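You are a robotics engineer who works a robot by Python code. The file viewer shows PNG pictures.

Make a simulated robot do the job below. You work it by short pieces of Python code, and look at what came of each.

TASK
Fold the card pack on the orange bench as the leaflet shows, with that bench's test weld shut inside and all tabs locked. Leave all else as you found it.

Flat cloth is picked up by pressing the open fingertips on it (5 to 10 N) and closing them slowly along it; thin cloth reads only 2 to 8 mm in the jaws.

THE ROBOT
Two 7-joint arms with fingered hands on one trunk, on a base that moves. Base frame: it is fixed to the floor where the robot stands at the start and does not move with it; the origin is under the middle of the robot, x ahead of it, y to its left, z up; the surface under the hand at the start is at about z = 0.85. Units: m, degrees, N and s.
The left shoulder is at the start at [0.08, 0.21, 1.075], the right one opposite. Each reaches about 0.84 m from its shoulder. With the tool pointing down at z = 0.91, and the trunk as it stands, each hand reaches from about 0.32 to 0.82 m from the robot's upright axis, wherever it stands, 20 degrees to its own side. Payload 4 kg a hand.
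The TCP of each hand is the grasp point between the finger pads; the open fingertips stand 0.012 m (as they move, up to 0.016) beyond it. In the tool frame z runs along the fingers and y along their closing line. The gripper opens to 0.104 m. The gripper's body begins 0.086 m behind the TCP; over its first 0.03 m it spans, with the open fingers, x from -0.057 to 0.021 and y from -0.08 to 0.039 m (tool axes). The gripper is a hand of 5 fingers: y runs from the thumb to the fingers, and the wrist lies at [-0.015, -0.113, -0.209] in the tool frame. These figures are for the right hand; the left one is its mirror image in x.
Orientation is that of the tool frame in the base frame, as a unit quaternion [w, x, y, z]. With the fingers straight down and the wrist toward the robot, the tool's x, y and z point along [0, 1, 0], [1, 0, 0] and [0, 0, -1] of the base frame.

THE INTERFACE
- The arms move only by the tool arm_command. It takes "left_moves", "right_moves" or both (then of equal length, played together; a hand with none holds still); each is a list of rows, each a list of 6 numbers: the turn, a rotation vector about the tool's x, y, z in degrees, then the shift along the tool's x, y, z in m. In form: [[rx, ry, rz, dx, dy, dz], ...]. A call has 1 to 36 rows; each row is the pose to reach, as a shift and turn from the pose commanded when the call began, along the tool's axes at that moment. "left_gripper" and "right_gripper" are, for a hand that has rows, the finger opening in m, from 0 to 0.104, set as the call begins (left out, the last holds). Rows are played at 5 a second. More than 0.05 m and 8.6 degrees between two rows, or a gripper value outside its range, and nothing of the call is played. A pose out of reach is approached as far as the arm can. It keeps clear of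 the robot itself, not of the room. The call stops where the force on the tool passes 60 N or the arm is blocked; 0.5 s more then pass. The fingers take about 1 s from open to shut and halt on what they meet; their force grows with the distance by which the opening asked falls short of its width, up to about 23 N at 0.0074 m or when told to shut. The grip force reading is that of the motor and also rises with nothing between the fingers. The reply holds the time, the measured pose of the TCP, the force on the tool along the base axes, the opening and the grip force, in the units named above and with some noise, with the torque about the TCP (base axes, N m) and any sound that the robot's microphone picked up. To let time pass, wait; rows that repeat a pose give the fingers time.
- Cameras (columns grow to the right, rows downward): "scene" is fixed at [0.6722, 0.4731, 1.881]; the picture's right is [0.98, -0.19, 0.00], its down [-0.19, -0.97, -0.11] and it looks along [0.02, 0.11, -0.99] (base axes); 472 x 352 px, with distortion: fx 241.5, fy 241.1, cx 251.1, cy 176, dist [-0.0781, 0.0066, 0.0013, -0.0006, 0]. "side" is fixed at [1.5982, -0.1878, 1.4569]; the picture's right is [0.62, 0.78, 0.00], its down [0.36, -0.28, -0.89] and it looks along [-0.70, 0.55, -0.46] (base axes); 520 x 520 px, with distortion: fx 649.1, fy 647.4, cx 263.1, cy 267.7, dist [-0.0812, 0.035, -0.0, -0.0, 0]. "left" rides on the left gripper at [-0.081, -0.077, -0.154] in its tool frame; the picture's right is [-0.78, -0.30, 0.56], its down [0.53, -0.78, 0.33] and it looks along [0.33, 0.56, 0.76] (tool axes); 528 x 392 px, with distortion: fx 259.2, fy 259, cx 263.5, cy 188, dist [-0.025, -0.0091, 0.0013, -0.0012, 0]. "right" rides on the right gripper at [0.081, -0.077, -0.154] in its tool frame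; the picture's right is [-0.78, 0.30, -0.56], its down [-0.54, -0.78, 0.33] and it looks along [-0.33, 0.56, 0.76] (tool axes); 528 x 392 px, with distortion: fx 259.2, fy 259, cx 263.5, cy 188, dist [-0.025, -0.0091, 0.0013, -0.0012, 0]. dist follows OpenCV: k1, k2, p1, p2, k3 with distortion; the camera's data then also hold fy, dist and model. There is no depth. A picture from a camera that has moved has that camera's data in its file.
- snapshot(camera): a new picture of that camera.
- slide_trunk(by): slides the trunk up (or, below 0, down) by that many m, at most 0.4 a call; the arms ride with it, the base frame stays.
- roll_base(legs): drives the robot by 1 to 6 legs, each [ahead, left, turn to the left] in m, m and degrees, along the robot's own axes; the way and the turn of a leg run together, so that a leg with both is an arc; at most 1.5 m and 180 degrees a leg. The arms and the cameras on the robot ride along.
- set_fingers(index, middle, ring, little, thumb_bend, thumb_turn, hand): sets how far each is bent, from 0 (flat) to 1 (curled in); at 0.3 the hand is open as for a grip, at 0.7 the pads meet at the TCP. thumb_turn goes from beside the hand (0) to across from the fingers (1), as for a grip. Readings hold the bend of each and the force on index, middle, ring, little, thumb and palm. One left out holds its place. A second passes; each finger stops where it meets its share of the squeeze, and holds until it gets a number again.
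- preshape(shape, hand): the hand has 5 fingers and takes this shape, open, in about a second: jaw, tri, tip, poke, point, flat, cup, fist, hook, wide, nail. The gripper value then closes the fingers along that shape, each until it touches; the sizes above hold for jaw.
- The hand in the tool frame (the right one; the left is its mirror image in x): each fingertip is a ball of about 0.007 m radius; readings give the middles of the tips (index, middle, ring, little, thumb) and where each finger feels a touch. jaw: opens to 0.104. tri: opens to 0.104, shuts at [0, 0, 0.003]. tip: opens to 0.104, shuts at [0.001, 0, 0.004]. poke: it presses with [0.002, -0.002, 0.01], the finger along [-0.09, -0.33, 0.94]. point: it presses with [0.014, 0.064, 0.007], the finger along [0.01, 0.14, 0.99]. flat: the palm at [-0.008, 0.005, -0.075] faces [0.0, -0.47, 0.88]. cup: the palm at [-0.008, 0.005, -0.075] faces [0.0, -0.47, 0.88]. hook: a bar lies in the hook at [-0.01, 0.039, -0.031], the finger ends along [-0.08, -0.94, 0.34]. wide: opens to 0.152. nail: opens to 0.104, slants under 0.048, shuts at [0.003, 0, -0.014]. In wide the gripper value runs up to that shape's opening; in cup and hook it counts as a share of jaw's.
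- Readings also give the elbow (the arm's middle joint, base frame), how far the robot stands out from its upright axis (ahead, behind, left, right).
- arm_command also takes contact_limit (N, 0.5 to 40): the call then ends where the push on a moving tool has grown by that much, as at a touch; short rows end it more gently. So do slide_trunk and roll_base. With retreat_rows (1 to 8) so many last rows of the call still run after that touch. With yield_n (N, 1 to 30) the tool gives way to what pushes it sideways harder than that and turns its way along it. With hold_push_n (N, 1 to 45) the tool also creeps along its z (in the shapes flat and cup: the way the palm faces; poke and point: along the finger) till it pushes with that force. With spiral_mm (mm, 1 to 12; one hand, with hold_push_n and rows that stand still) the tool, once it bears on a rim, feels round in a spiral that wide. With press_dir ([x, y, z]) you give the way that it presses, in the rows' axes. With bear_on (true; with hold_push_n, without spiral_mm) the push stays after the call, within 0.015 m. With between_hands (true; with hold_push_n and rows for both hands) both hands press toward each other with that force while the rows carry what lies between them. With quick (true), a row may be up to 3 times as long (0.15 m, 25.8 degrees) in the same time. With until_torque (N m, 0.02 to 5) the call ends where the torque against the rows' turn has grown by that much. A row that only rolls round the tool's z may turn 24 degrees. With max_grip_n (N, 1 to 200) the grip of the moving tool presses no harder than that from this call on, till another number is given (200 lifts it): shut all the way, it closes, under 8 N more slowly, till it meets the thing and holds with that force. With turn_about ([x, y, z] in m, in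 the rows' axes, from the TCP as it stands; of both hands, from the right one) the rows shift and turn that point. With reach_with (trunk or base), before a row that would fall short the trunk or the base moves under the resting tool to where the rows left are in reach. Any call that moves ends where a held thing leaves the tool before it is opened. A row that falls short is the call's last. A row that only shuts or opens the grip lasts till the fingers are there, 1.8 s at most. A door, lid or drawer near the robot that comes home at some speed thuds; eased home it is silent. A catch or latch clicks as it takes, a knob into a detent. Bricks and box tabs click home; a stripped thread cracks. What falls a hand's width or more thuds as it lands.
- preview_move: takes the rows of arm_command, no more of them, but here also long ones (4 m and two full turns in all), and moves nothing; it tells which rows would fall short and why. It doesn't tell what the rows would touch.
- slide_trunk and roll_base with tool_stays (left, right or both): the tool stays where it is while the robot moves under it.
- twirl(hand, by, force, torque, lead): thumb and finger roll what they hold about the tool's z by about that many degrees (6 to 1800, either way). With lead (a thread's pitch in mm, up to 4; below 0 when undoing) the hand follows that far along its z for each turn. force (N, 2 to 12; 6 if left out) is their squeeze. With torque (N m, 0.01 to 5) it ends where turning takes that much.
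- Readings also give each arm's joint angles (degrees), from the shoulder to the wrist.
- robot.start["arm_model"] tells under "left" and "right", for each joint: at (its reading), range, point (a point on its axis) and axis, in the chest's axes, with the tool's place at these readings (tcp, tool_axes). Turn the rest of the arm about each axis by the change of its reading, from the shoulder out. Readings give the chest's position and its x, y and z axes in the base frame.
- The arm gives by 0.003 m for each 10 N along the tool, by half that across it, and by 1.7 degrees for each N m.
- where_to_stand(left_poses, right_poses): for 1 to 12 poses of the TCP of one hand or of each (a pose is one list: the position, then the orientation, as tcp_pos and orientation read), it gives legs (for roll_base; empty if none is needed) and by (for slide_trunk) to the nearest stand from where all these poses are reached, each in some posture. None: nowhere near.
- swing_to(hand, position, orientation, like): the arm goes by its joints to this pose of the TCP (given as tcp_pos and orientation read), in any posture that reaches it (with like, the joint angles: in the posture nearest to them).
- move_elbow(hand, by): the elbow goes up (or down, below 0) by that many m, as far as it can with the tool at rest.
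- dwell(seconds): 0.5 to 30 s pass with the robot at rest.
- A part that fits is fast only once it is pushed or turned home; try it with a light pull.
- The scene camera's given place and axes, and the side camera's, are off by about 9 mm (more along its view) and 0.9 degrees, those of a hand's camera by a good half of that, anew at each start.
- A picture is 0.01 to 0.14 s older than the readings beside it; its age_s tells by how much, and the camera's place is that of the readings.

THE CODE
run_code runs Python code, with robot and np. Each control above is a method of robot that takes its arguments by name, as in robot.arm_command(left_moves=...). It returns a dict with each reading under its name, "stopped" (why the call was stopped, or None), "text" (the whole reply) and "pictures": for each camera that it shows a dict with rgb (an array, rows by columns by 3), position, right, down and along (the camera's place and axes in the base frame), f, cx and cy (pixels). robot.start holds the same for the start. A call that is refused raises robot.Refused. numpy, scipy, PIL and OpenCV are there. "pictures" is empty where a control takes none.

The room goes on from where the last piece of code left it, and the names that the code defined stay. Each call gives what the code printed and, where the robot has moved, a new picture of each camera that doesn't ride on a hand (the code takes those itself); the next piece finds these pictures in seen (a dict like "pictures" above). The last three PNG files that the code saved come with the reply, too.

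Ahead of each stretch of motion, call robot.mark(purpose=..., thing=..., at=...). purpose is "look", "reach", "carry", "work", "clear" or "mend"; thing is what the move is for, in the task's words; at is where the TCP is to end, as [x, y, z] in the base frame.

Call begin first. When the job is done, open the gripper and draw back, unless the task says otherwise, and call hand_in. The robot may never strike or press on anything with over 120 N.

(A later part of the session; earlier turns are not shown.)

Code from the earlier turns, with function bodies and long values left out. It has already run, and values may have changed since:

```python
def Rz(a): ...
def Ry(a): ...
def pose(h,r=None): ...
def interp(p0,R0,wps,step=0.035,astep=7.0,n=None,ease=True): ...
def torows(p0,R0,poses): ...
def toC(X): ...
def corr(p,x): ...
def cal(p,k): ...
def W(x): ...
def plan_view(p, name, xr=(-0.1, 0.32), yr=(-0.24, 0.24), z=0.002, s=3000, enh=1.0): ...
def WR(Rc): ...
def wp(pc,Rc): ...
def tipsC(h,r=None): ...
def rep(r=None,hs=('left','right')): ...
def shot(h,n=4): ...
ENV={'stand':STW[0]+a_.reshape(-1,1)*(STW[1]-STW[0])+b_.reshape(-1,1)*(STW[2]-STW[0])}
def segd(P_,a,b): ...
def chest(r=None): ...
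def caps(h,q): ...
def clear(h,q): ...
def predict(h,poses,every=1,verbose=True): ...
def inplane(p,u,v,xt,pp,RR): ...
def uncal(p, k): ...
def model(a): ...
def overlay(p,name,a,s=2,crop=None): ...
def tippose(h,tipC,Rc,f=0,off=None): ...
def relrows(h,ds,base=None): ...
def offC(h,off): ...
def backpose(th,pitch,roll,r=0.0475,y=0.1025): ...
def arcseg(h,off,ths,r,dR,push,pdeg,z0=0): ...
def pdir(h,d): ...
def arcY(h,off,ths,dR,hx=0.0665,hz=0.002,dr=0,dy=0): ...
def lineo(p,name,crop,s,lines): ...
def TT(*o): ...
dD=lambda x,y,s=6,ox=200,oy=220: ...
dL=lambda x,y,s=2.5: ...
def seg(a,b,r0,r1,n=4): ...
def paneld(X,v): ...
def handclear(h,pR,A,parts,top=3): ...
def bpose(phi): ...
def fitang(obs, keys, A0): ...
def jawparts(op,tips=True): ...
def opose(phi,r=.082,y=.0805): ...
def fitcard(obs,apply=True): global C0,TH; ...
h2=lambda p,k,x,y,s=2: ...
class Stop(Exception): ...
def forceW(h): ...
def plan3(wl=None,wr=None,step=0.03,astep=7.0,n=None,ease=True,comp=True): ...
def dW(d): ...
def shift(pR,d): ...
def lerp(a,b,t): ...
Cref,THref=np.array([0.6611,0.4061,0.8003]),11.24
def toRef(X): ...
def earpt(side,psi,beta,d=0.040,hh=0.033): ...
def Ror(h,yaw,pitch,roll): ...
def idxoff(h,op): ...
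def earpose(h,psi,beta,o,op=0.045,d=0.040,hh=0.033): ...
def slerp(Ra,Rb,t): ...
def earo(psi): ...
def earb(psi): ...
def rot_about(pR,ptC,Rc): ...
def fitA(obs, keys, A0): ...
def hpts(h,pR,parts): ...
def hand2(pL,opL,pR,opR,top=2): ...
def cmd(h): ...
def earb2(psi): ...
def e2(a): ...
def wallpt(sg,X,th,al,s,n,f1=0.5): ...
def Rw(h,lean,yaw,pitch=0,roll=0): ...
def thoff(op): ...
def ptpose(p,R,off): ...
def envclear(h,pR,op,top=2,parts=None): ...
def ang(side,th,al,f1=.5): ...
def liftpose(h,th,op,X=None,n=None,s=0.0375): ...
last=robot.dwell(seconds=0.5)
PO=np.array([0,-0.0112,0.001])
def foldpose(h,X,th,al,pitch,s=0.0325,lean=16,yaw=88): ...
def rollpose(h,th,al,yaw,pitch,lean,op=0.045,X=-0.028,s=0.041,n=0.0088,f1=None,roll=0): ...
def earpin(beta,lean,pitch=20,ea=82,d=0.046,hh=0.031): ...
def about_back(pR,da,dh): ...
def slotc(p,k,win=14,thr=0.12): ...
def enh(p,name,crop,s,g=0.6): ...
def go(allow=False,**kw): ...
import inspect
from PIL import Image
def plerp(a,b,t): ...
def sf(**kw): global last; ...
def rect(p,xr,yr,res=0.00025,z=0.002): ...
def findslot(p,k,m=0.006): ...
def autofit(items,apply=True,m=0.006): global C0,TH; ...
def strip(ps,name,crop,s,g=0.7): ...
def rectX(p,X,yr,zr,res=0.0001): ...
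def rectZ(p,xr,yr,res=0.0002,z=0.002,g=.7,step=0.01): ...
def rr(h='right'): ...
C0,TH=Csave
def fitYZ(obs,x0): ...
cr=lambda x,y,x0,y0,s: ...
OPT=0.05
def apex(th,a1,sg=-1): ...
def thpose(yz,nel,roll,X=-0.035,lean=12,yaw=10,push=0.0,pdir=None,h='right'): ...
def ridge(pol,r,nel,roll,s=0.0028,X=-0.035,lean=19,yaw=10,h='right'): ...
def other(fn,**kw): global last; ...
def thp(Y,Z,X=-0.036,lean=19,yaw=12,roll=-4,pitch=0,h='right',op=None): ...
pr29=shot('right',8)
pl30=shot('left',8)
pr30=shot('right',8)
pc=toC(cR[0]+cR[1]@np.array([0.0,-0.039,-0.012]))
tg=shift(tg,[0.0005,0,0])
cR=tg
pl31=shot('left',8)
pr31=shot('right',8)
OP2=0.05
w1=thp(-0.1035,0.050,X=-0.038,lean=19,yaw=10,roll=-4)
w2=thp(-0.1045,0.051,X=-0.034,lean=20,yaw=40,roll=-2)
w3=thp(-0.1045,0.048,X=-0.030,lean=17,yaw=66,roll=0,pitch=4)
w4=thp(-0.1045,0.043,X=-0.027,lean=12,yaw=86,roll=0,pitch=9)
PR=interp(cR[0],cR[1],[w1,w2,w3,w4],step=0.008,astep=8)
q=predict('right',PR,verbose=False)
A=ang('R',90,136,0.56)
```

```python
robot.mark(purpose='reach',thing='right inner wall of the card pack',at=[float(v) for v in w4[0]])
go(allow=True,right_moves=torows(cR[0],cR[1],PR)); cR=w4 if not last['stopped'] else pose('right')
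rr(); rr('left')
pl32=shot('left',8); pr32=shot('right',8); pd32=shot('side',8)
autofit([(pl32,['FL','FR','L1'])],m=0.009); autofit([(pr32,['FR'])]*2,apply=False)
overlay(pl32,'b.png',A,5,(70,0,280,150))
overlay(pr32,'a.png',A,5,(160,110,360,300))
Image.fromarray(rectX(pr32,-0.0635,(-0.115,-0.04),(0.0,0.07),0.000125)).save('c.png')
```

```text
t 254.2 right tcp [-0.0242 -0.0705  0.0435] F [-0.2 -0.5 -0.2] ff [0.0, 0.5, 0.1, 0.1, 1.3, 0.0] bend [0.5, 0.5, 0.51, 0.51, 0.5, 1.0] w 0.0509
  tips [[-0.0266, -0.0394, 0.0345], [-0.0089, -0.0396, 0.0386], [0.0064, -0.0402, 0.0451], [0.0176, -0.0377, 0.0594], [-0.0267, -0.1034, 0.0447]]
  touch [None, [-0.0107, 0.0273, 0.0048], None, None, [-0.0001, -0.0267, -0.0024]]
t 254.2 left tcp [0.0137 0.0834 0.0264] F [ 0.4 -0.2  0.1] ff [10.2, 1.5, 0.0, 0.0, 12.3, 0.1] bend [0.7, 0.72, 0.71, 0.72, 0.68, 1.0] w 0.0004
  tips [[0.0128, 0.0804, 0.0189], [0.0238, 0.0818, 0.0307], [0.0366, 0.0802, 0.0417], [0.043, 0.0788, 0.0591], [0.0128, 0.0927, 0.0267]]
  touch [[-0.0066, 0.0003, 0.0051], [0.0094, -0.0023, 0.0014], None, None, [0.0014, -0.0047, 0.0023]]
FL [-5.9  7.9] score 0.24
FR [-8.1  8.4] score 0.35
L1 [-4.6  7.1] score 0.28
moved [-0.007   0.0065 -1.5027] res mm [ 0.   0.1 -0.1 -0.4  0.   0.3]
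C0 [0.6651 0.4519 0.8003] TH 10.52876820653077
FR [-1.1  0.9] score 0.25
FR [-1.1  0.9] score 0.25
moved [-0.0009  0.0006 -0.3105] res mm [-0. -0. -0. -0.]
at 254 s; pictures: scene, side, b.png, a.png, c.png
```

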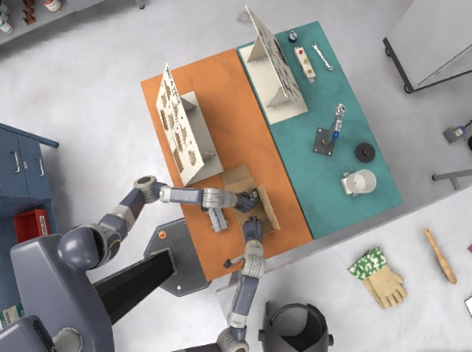

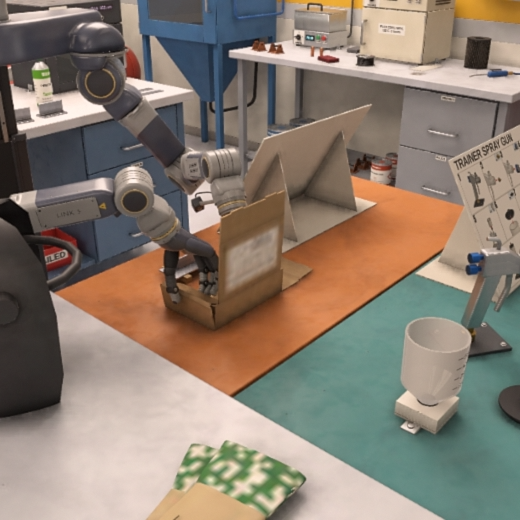

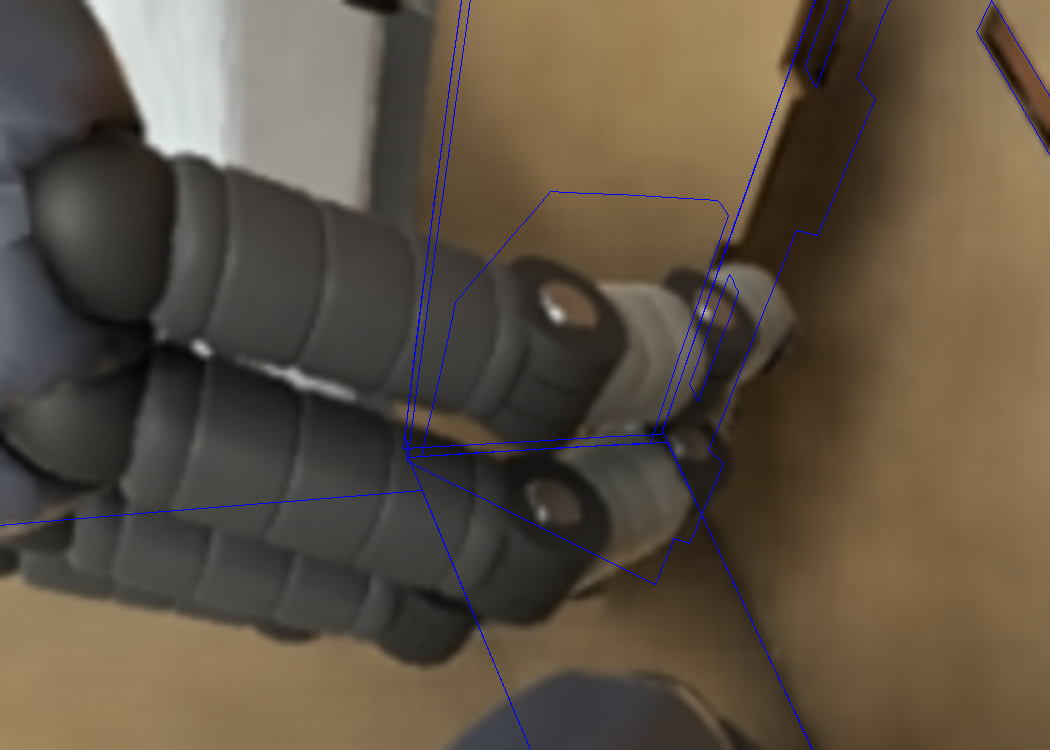

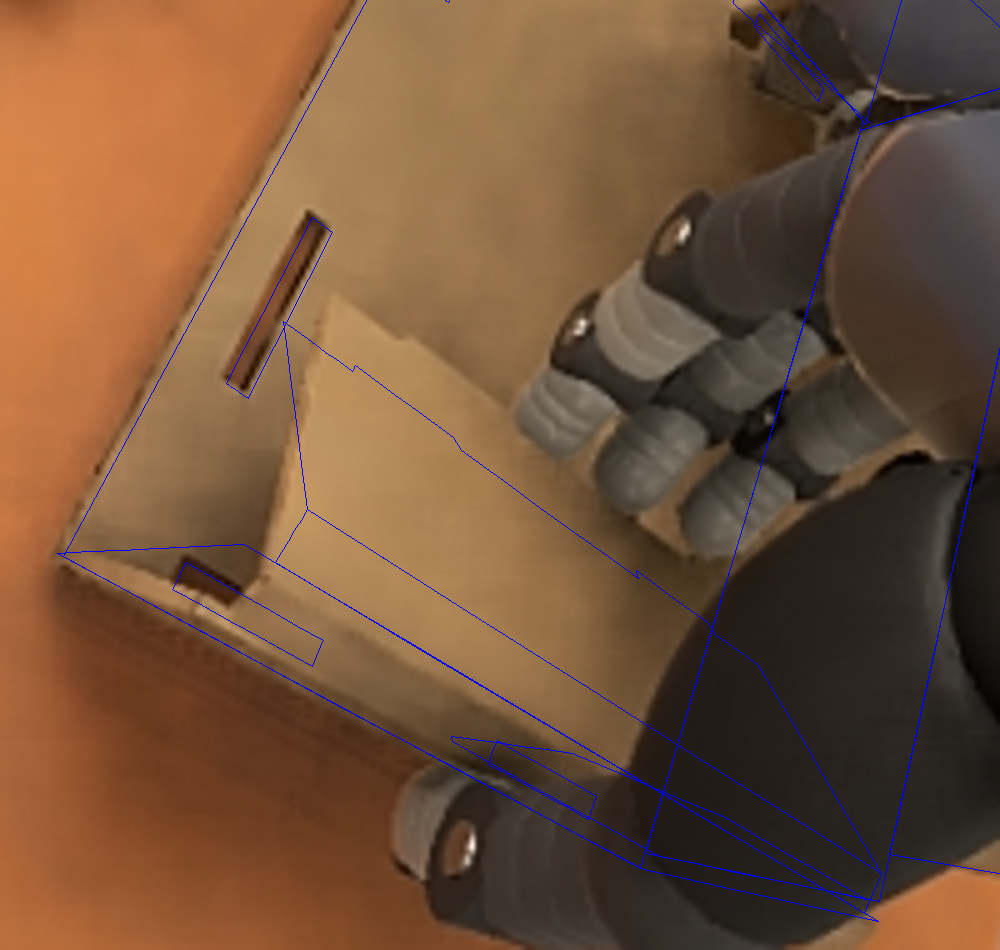

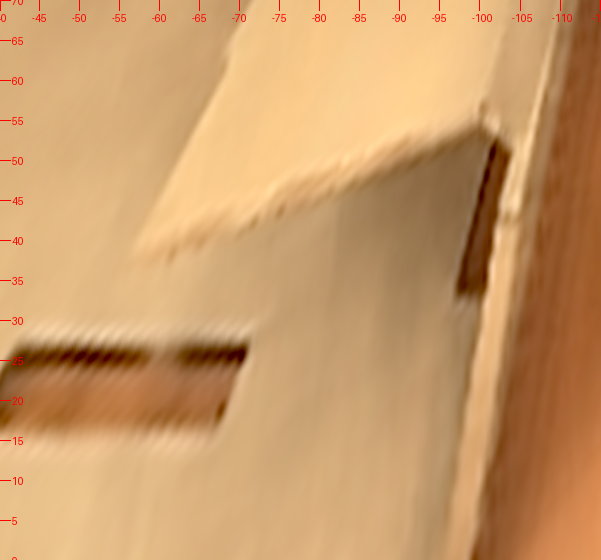

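```python
w1=thp(-0.1075,0.049,X=-0.022,lean=11,yaw=87,roll=0,pitch=6)
w2=thp(-0.1040,0.0515,X=-0.022,lean=10,yaw=89,roll=0,pitch=5)
go(allow=True,right_moves=torows(cR[0],cR[1],interp(cR[0],cR[1],[w1,w2],n=3,ease=False))); cR=w2 if not last['stopped'] else pose('right')
rr()
robot.mark(purpose='work',thing='right inner wall of the card pack',at=[float(v) for v in W(np.array([-0.022,-0.087,0.026]))])
def tp_(op,Z,pitch,Y=-0.1040): return thp(Y,Z,X=-0.022,lean=10,yaw=89,roll=0,pitch=pitch,op=op)
PR=[tp_(0.032,0.050,5),tp_(0.021,0.046,6),tp_(0.021,0.040,7),tp_(0.021,0.034,8),tp_(0.021,0.029,9),tp_(0.021,0.027,9)]
go(allow=True,right_moves=torows(cR[0],cR[1],PR),right_gripper=0.021); cR=PR[-1] if not last['stopped'] else pose('right')
rr(); rr('left')
pl33=shot('left',8); pr33=shot('right',8)
autofit([(pl33,['FL','FR','L1'])],m=0.012); autofit([(pr33,['FR'])]*2,apply=False)
A=ang('R',90,162,0.54); A['back']=90
overlay(pl33,'b.png',A,5,(70,0,280,150))
overlay(pr33,'a.png',A,5,(160,110,360,300))
Image.fromarray(rectX(pr33,-0.0635,(-0.115,-0.04),(0.0,0.07),0.000125)).save('c.png')
```

```text
t 255.2 right tcp [-0.0223 -0.0734  0.0513] F [-0.9 -0.9 -0.1] ff [0.7, 0.0, 0.1, 0.1, 1.6, 0.0] bend [0.5, 0.51, 0.51, 0.51, 0.52, 1.0] w 0.05
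  tips [[-0.0268, -0.0407, 0.0438], [-0.0092, -0.0427, 0.047], [0.0066, -0.0415, 0.0538], [0.0181, -0.0391, 0.0679], [-0.0228, -0.1064, 0.0507]]
  touch [[0.0096, 0.0273, 0.0037], None, None, None, [-0.0007, -0.0269, 0.002]]
t 256.9 right tcp [-0.0233 -0.085   0.0358] F [-1.5 -1.3 13.3] ff [9.1, 2.9, 0.1, 0.0, 12.4, 0.0] bend [0.67, 0.66, 0.64, 0.64, 0.63, 1.0] w 0.0224
  tips [[-0.0267, -0.0719, 0.0308], [-0.0121, -0.0714, 0.0349], [0.0047, -0.0706, 0.037], [0.0176, -0.0668, 0.053], [-0.0247, -0.0942, 0.0371]]
  touch [[0.005, 0.0102, 0.0029], [-0.0104, 0.0088, 0.0031], None, None, [0.001, -0.0036, -0.0006]]
t 256.9 left tcp [0.018  0.078  0.0271] F [ 1.7  1.8 -0.2] ff [10.3, 0.0, 0.1, 0.1, 11.5, 0.0] bend [0.7, 0.72, 0.71, 0.72, 0.68, 1.0] w 0.0004
  tips [[0.0172, 0.075, 0.0196], [0.0283, 0.0764, 0.0322], [0.041, 0.0754, 0.0425], [0.0473, 0.0742, 0.0598], [0.0153, 0.088, 0.0269]]
  touch [[-0.0056, 0.001, 0.0041], None, None, None, [0.0015, -0.0053, 0.0021]]
FL [-5.1 11.4] score 0.27
FR [-7.1 11.6] score 0.37
L1 [-4.1 10.4] score 0.27
moved [-0.0062  0.01   -1.314 ] res mm [-0.  -0.1 -0.1 -0.3  0.1  0.4]
C0 [0.6572 0.4607 0.8003] TH 9.214802555870111
FR [-2.4 -0.4] score 0.26
FR [-2.4 -0.4] score 0.26
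moved [-0.0022 -0.0006 -0.274 ] res mm [0. 0. 0. 0.]
at 257 s; pictures: scene, side, b.png, a.png, c.png
```

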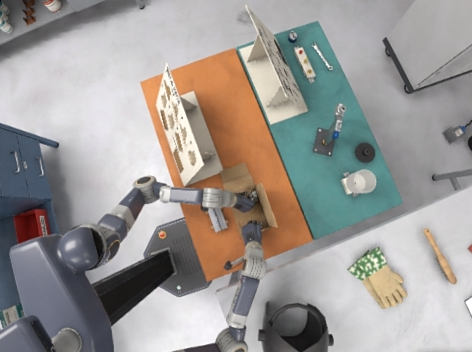

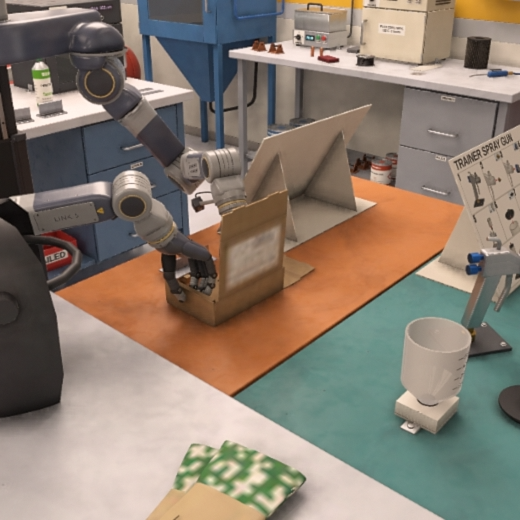

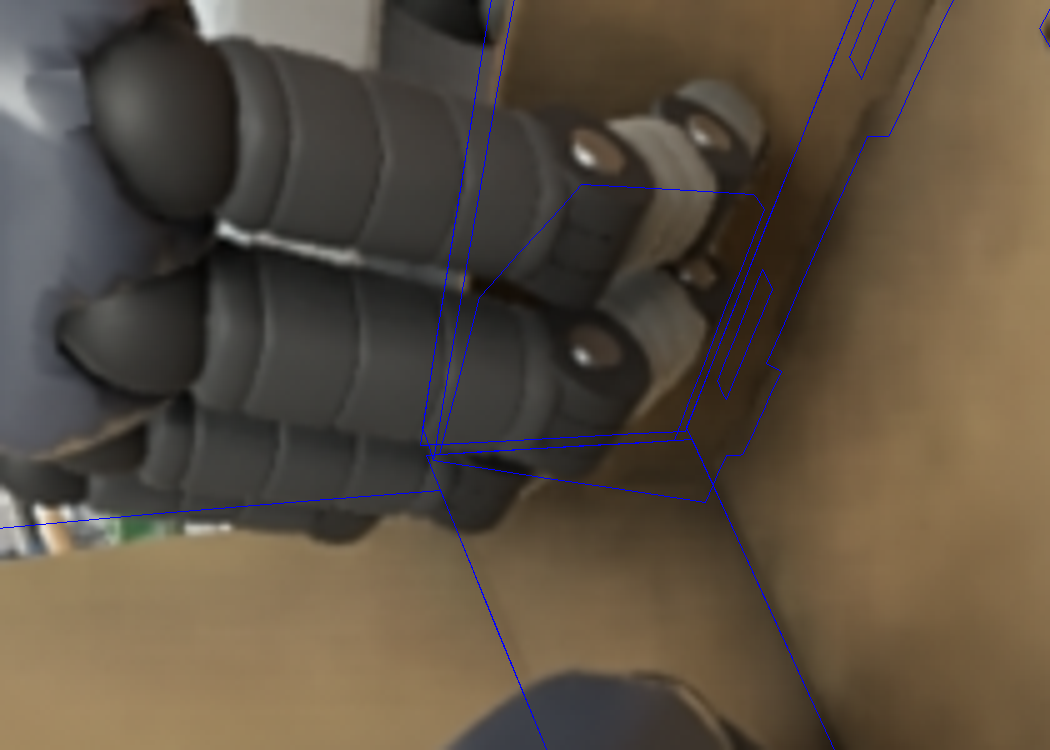

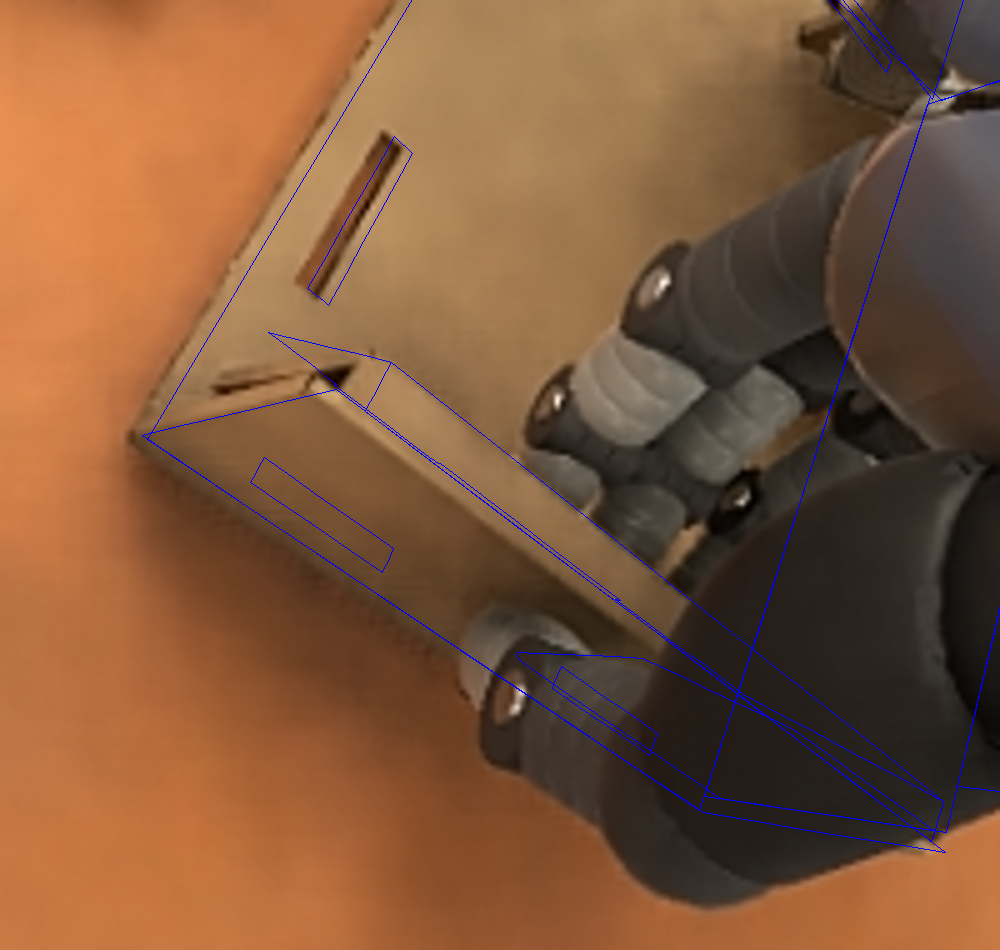

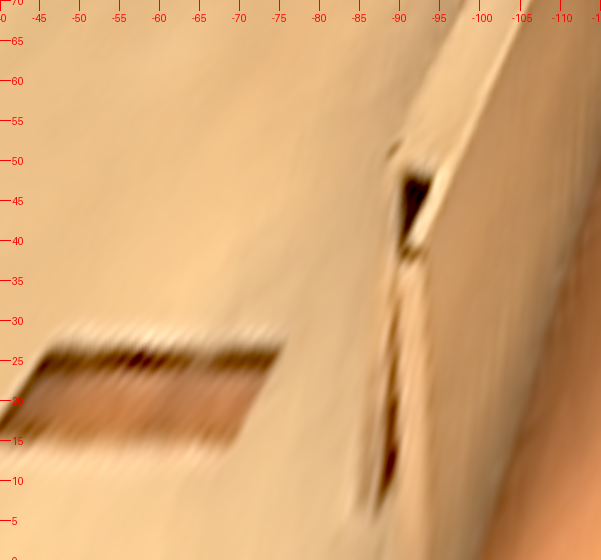

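```python
tg=shift(cR,[0,0,0.004])
go(allow=True,right_moves=torows(cR[0],cR[1],[plerp(cR,tg,.5)]+[tg]*5),right_gripper=0.0,max_grip_n=20); cR=tg if not last['stopped'] else pose('right')
rr(); rr('left')
pl34=shot('left',8); pr34=shot('right',8)
autofit([(pl34,['FL','FR','L1'])],m=0.012); autofit([(pr34,['FR'])]*2,apply=False)
A=ang('R',90,180,0.5); A['back']=90
enh(pl34,'b.png',(150,0,280,110),8)
overlay(pr34,'a.png',A,5,(160,110,360,300))
Image.fromarray(np.hstack([rectX(p,-0.0635,(-0.11,-0.075),(0.0,0.07),0.0001) for p in (pr33,pr34)])).save('c.png')
```

```text
t 258.4 right tcp [-0.0137 -0.0952  0.0352] F [-0.8 -0.6  6.5] ff [8.3, 4.1, 1.5, 0.0, 14.4, 0.0] bend [0.7, 0.69, 0.67, 0.69, 0.66, 1.0] w 0.0146
  tips [[-0.0182, -0.0852, 0.0307], [-0.0008, -0.0849, 0.0339], [0.0144, -0.0844, 0.0392], [0.0266, -0.0819, 0.0532], [-0.0134, -0.1025, 0.0354]]
  touch [[0.0045, 0.006, 0.0042], [-0.0109, 0.0062, 0.002], [-0.0286, 0.0064, 0.001], None, [0.0001, -0.0036, 0.0006]]
t 258.4 left tcp [0.0224 0.0672 0.0289] F [1.  2.9 0.3] ff [10.6, 0.3, 0.0, 0.1, 12.5, 0.0] bend [0.7, 0.72, 0.71, 0.72, 0.68, 1.0] w 0.0003
  tips [[0.0217, 0.0642, 0.0214], [0.0322, 0.0675, 0.0323], [0.0454, 0.0652, 0.0443], [0.0518, 0.0641, 0.0616], [0.0195, 0.0772, 0.0287]]
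  touch [[-0.0061, 0.0014, 0.0047], None, None, None, [0.0013, -0.005, 0.002]]
FL [ 0.1 -0.4] score 0.27
FR [0.1 0.1] score 0.30
L1 [ 0.1 -0.9] score 0.26
moved [ 0.0001 -0.0004 -0.0557] res mm [ 0.   0.  -0.1 -0.5  0.1  0.5]
C0 [0.6573 0.4603 0.8003] TH 9.159111166974315
FR [-1.9  0.6] score 0.26
FR [-1.9  0.6] score 0.26
moved [-0.0016  0.0003 -0.3739] res mm [-0. -0. -0. -0.]
at 258 s; pictures: scene, side, b.png, a.png, c.png
```

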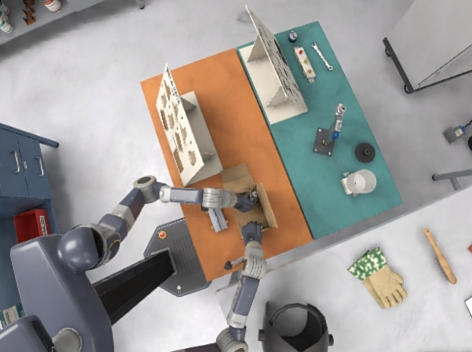

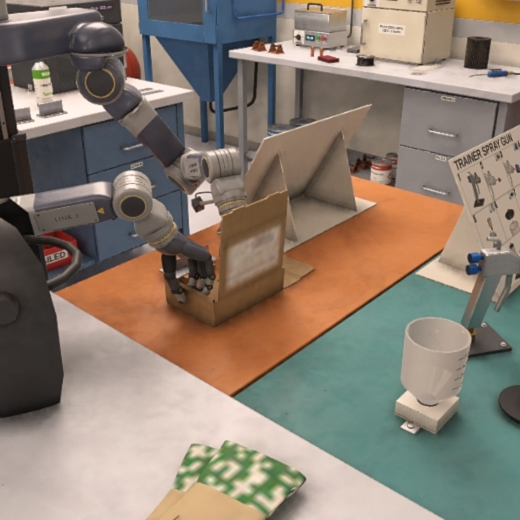

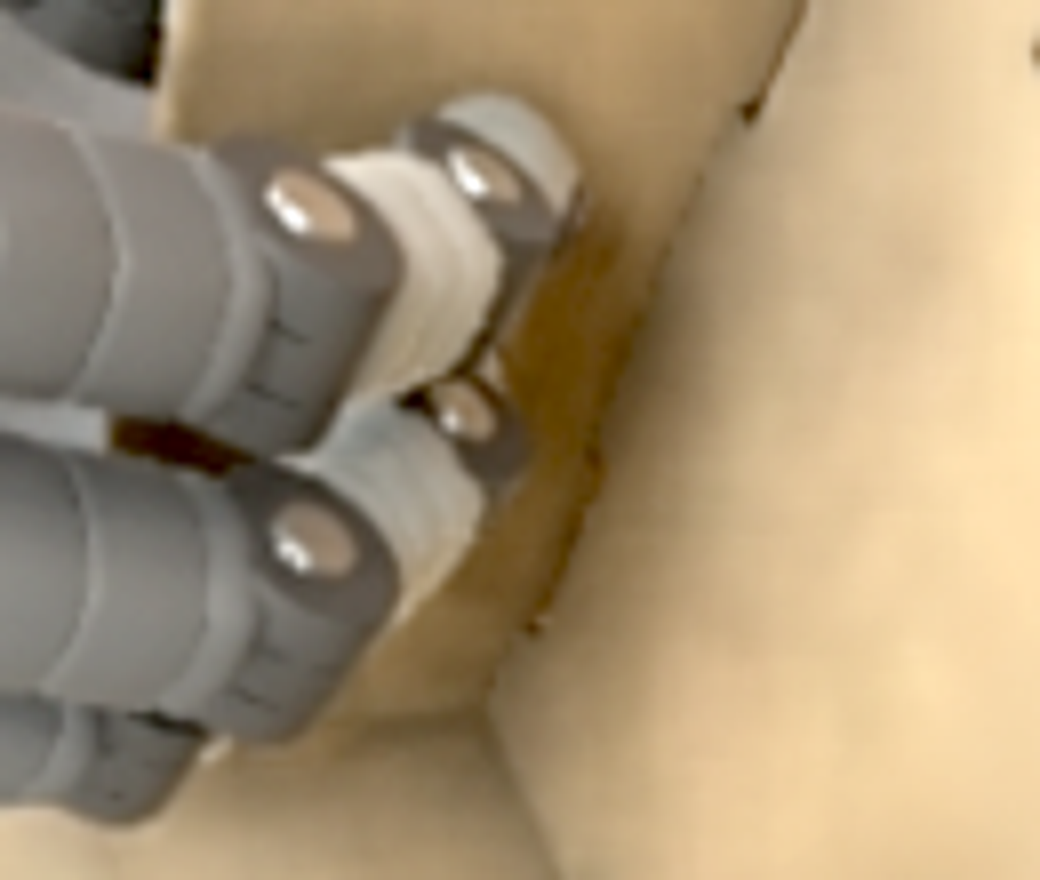

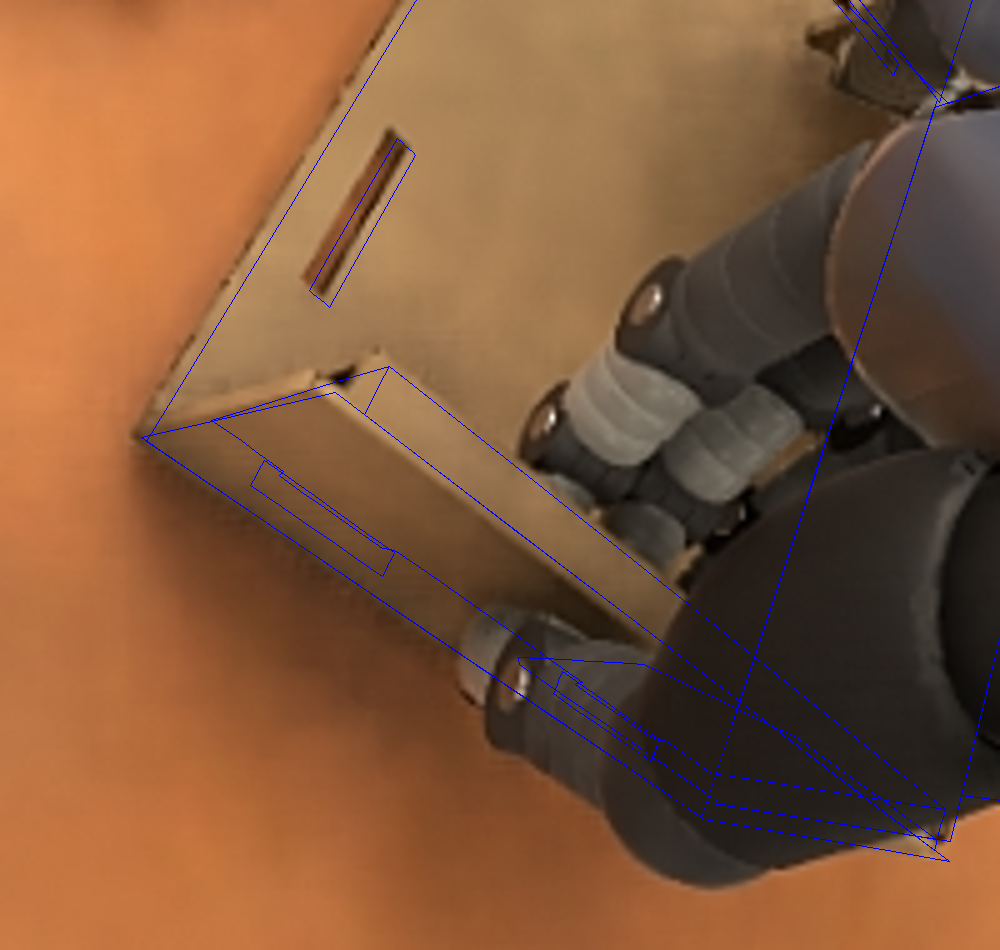

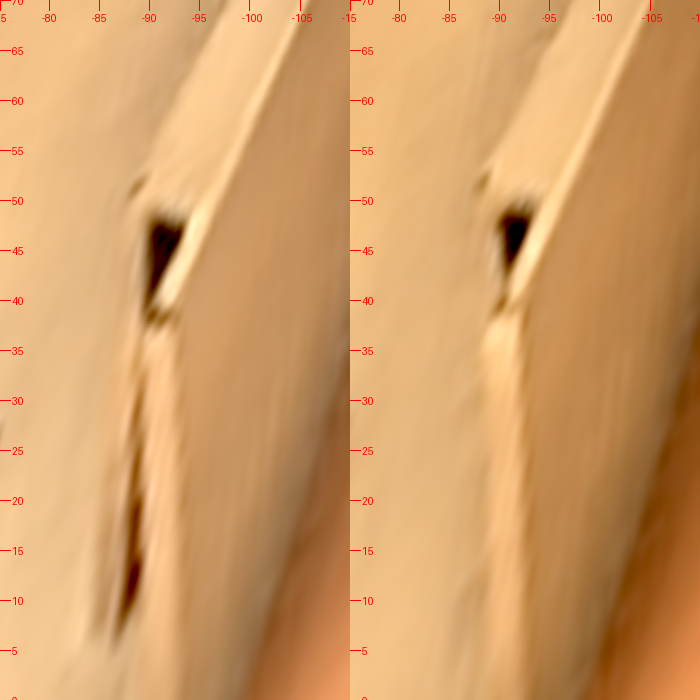

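```python
print('card in ref',toRef(np.array(C0)),TH-THref)
S=np.array([toRef(x) for x in ENV['stand']]); print(S.min(0),S.max(0)); print(S[::30].round(3))
ps34=shot('scene',6); pd34=shot('side',6)
overlay(ps34,'a.png',A,8,(170,120,300,250)); overlay(pd34,'b.png',A,6,(200,170,360,320))
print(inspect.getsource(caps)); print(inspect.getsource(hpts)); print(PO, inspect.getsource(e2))
def setcard(X,Y,yaw):
    global C0,TH
    C0=np.array([*(np.array(Cref[:2])+Rz(THref)[:2,:2]@np.array([X,Y])),0.8003]); TH=THref+yaw
def standclear(h,pR,op):
    St=np.array([toRef(x) for x in ENV['stand']])
    return min((round(float(np.min(np.linalg.norm(St-toRef(c),axis=1))-r),3),k) for k,c,r in hpts(h,pR,jawparts(op)))
Csave=(C0.copy(),TH)
for Y,yaw in [(0.03,0),(0.0,0),(-0.02,0),(0.0,-10),(0.0,10),(0.015,-15)]:
    setcard(0.02,Y,yaw)
    ps=[liftpose('left',t,0.072) for t in (0,10,25,45,60,75,88)]+[foldpose('left',-0.046,*a) for a in ((85,13,6),(81,18,8),(47,89,31))]+[rollpose('left',35,40,16,5,12),rollpose('left',66,53,30,0,17),rollpose('left',90,103,80,-3,21)]
    qs=predict('left',ps,verbose=False)
    print(Y,yaw,[(float(clear('left',x)[0][0]),clear('left',x)[0][1][0]) for x in qs]); print('   ',[standclear('left',p,0.06) for p in ps[::3]])
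C0,TH=Csave
```

```text
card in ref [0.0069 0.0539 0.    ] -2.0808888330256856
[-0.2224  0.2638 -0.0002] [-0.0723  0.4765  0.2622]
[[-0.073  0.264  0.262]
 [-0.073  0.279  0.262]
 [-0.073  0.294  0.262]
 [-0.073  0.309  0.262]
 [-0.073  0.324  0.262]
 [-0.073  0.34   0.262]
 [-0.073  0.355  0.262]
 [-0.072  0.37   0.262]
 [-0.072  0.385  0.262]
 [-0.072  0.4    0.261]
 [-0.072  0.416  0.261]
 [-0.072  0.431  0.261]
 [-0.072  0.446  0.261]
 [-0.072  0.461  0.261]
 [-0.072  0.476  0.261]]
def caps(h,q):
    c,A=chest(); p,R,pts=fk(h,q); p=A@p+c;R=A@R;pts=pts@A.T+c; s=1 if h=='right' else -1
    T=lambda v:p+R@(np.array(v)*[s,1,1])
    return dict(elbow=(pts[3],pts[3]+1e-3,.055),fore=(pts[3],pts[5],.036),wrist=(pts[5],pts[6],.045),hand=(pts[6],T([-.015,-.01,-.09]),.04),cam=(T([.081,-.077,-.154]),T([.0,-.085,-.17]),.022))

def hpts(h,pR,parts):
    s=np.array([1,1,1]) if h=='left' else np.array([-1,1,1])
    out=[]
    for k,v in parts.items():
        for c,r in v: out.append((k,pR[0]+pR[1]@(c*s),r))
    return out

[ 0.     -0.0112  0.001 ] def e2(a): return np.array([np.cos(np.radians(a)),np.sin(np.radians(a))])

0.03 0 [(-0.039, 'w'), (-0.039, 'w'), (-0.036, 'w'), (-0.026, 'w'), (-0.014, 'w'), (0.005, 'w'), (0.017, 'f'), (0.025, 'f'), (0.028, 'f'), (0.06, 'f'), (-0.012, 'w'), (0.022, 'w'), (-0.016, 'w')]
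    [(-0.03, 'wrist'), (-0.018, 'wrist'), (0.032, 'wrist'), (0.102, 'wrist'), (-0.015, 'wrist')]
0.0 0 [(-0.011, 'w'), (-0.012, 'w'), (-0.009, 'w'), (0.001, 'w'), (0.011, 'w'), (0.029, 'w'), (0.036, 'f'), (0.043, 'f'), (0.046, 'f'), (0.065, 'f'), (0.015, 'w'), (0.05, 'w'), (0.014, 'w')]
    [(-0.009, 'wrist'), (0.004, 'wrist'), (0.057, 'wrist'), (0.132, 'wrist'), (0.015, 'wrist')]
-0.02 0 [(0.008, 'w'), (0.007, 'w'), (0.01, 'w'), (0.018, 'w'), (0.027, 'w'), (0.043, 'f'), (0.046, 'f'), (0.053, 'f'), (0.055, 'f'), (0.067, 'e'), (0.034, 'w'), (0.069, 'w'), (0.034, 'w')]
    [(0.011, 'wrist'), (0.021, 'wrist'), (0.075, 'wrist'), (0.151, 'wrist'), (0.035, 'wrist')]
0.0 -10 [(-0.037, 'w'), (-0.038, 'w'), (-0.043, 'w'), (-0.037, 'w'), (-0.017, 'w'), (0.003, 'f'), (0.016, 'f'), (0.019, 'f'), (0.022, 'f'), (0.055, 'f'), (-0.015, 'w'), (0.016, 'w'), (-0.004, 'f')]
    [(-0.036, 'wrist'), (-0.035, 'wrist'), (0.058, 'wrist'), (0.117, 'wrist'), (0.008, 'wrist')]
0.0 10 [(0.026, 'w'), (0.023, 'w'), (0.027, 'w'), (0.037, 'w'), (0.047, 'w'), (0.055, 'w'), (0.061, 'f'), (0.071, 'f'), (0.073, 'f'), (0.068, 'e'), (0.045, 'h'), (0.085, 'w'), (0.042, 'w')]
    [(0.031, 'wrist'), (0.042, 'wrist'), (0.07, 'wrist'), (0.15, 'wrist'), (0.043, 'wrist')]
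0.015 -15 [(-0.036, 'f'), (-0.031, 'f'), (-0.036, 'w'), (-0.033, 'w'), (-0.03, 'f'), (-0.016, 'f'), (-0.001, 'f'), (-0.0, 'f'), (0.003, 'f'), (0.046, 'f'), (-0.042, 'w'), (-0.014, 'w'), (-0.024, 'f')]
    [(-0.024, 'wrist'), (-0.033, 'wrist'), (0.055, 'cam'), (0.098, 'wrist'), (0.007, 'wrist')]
at 258 s; pictures: a.png, b.png
```

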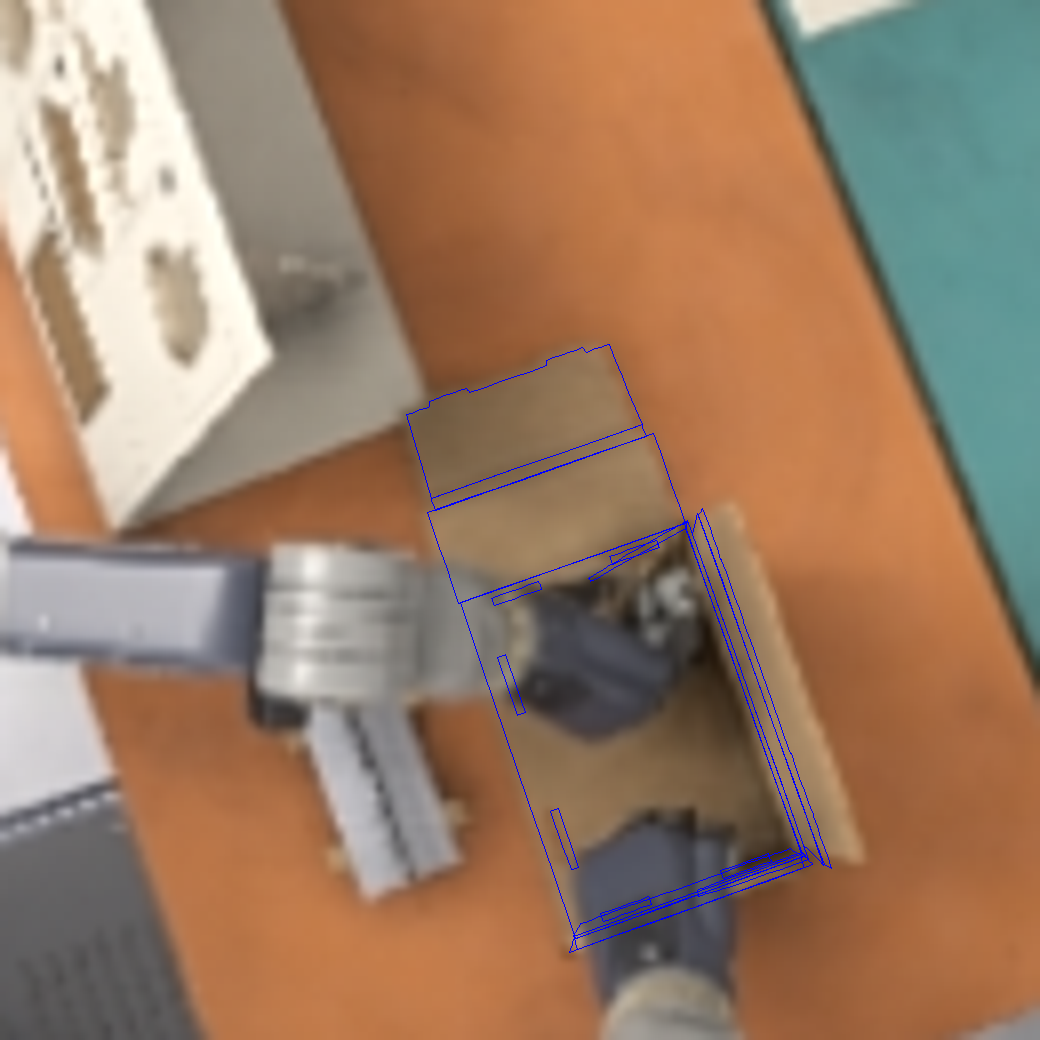

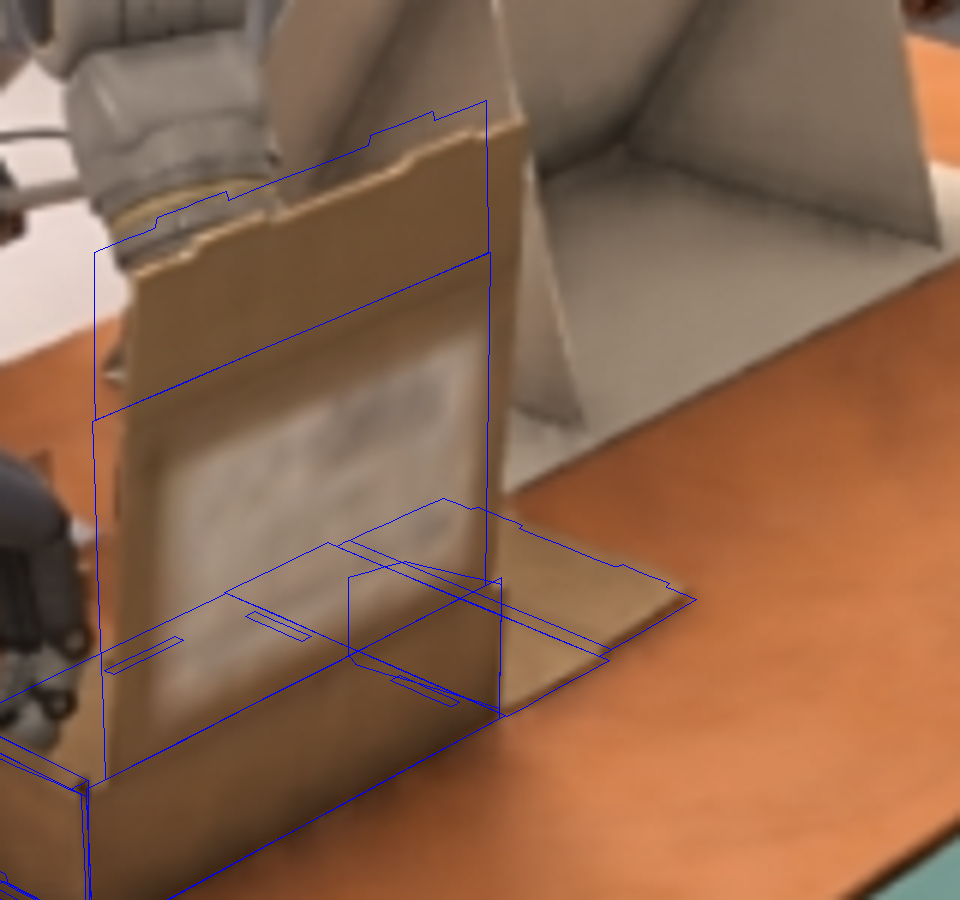

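```python
def deep(): return ptpose([-0.016,-0.0825,0.0155],Rw('right',32,89,22),np.array([0.006,0.0115,0.003]))
def tilt(pR,a): return rot_about(pR,[0.0665,0,0],Ry(a))
print('tcp',toC(deep()[0]),'tilted',toC(tilt(deep(),14)[0]))
OPL=0.05
def flappose(th,al,s,yaw,lean,X,roll=0,pitch=0,n=0.009,f1=0.45):
    return ptpose(wallpt(1,X,th,al,s,n,f1),Rw('left',lean,yaw,pitch,roll),thoff(OPL))
SEQ=[(0,0,0.042,-28,30,-0.056),(20,0,0.041,-28,29,-0.053),(45,0,0.039,-26,27,-0.050),(70,0,0.036,-20,25,-0.048),(91,0,0.034,-12,24,-0.046),(91,45,0.031,-4,23,-0.044),(91,90,0.027,6,22,-0.042),(91,120,0.024,14,20,-0.040)]
Csave=(C0.copy(),TH)
for X,Y,yaw in [(0.025,0.01,2),(0.025,0.0,5),(0.025,-0.015,5),(0.01,0.0,5)]:
    setcard(X,Y,yaw)
    ps=[deep(),tilt(deep(),14)]; qs=predict('right',ps,verbose=False)
    print(X,Y,yaw,'R',[[(float(a),b,c) for a,b,c in clear('right',x)] for x in qs],qs[1].round(0))
    ps=[flappose(*a) for a in SEQ]+[rollpose('left',90,103,80,-3,21),ptpose([-0.02,0.094,0.03],Rw('left',10,88,10),np.zeros(3))]
    qs=predict('left',ps,verbose=False)
    print('   L',[(float(clear('left',x)[0][0]),clear('left',x)[0][1][0]) for x in qs],[hand2(p,OPL,deep(),0.01)[0][0] for p in ps])
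setcard(0.025,0.0,5)
ps=[flappose(*a) for a in SEQ]; _=predict('left',ps,1)
for p,a in zip(ps,SEQ):
    A=ang('L',a[0],a[1],0.45); A.update(back=85,earL=85,wR=90,sR=90,iR=90)
    print(a[:2],handclear('left',p,A,jawparts(OPL),3))
C0,TH=Csave
```

```text
tcp [-0.0148 -0.0921  0.0246] tilted [-0.0064 -0.0921  0.0435]
0.025 0.01 2 R [[(0.067, 'fore', 'helmet'), (0.072, 'elbow', 'helmet')], [(0.037, 'fore', 'helmet'), (0.048, 'elbow', 'helmet')]] [  8.  63. -69.  69.  54. -75. -41.]
   L [(0.019, 'w'), (0.021, 'h'), (0.037, 'h'), (0.071, 'h'), (0.105, 'h'), (0.129, 'w'), (0.134, 'w'), (0.131, 'w'), (0.008, 'w'), (0.014, 'f')] [0.135, 0.141, 0.127, 0.096, 0.067, 0.045, 0.043, 0.053, 0.047, 0.055]
0.025 0.0 5 R [[(0.059, 'fore', 'helmet'), (0.077, 'elbow', 'helmet')], [(0.029, 'fore', 'helmet'), (0.048, 'elbow', 'helmet')]] [ 10.  64. -70.  69.  56. -74. -46.]
   L [(0.036, 'h'), (0.034, 'h'), (0.048, 'h'), (0.081, 'h'), (0.114, 'h'), (0.141, 'h'), (0.147, 'w'), (0.144, 'w'), (0.026, 'w'), (0.025, 'f')] [0.135, 0.141, 0.127, 0.096, 0.067, 0.045, 0.043, 0.053, 0.047, 0.055]
0.025 -0.015 5 R [[(0.055, 'fore', 'helmet'), (0.086, 'elbow', 'helmet')], [(0.022, 'fore', 'helmet'), (0.051, 'elbow', 'helmet')]] [ 13.  63. -71.  71.  57. -74. -47.]
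   L [(0.05, 'h'), (0.048, 'h'), (0.062, 'h'), (0.094, 'h'), (0.129, 'h'), (0.156, 'h'), (0.162, 'w'), (0.156, 'w'), (0.092, 'w'), (0.144, 'w')] [0.135, 0.141, 0.127, 0.096, 0.067, 0.045, 0.043, 0.053, 0.047, 0.055]
0.01 0.0 5 R [[(0.068, 'fore', 'helmet'), (0.083, 'elbow', 'white')], [(0.035, 'fore', 'helmet'), (0.051, 'elbow', 'helmet')]] [ 11.  62. -71.  73.  55. -75. -44.]
   L [(0.031, 'h'), (0.029, 'h'), (0.043, 'h'), (0.076, 'h'), (0.111, 'h'), (0.14, 'h'), (0.148, 'w'), (0.14, 'w'), (0.03, 'w'), (0.03, 'f')] [0.135, 0.141, 0.127, 0.096, 0.067, 0.045, 0.043, 0.053, 0.047, 0.055]
0 [-0.033  0.216  0.009] err 0.000 0.0 [102. -37. -61. 107.   6. -30. -27.] [(np.float64(0.036), 'hand', 'stand'), (np.float64(0.038), 'wrist', 'stand')]
1 [-0.029  0.212  0.044] err 0.000 0.0 [105. -38. -68. 112.  -4. -37. -20.] [(np.float64(0.034), 'hand', 'stand'), (np.float64(0.043), 'wrist', 'stand')]
2 [-0.025  0.189  0.081] err 0.000 0.0 [105. -34. -81. 116. -19. -46.  -4.] [(np.float64(0.048), 'hand', 'stand'), (np.float64(0.065), 'wrist', 'stand')]
3 [-0.022  0.151  0.105] err 0.002 0.3 [105. -34. -90. 118. -26. -52.  -3.] [(np.float64(0.081), 'hand', 'stand'), (np.float64(0.098), 'wrist', 'stand')]
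4 [-0.018  0.112  0.112] err 0.000 0.0 [105. -43. -91. 116. -26. -52. -16.] [(np.float64(0.114), 'hand', 'stand'), (np.float64(0.123), 'wrist', 'stand')]
5 [-0.015  0.081  0.105] err 0.000 0.0 [104. -41. -93. 114. -24. -53. -20.] [(np.float64(0.141), 'hand', 'stand'), (np.float64(0.142), 'wrist', 'stand')]
6 [-0.013  0.062  0.084] err 0.000 0.0 [105. -35. -95. 111. -16. -55. -26.] [(np.float64(0.147), 'wrist', 'stand'), (np.float64(0.152), 'hand', 'stand')]
7 [-0.011  0.058  0.068] err 0.006 0.9 [105. -38. -90. 110. -10. -56. -42.] [(np.float64(0.144), 'wrist', 'stand'), (np.float64(0.149), 'hand', 'stand')]
(0, 0) [(-0.002, 'th', 'iL'), (0.019, 'idx_tip', 'iL'), (0.028, 'mid_tip', 'iL')]
(20, 0) [(-0.004, 'th', 'iL'), (0.018, 'idx_tip', 'iL'), (0.029, 'mid_tip', 'iL')]
(45, 0) [(-0.008, 'th', 'iL'), (0.017, 'idx_tip', 'iL'), (0.03, 'mid_tip', 'iL')]
(70, 0) [(-0.006, 'th', 'iL'), (0.015, 'idx_tip', 'iL'), (0.029, 'idx_up', 'iL')]
(91, 0) [(-0.001, 'th', 'iL'), (0.012, 'idx_tip', 'iL'), (0.026, 'idx_up', 'iL')]
(91, 45) [(0.0, 'th', 'iL'), (0.018, 'idx_tip', 'iL'), (0.029, 'mid_tip', 'iL')]
(91, 90) [(0.0, 'th', 'iL'), (0.024, 'idx_tip', 'iL'), (0.024, 'mid_tip', 'iL')]
(91, 120) [(0.0, 'th', 'iL'), (0.018, 'ring_tip', 'iL'), (0.022, 'mid_tip', 'iL')]
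at 258 s; pictures: none, as the robot has not moved
```

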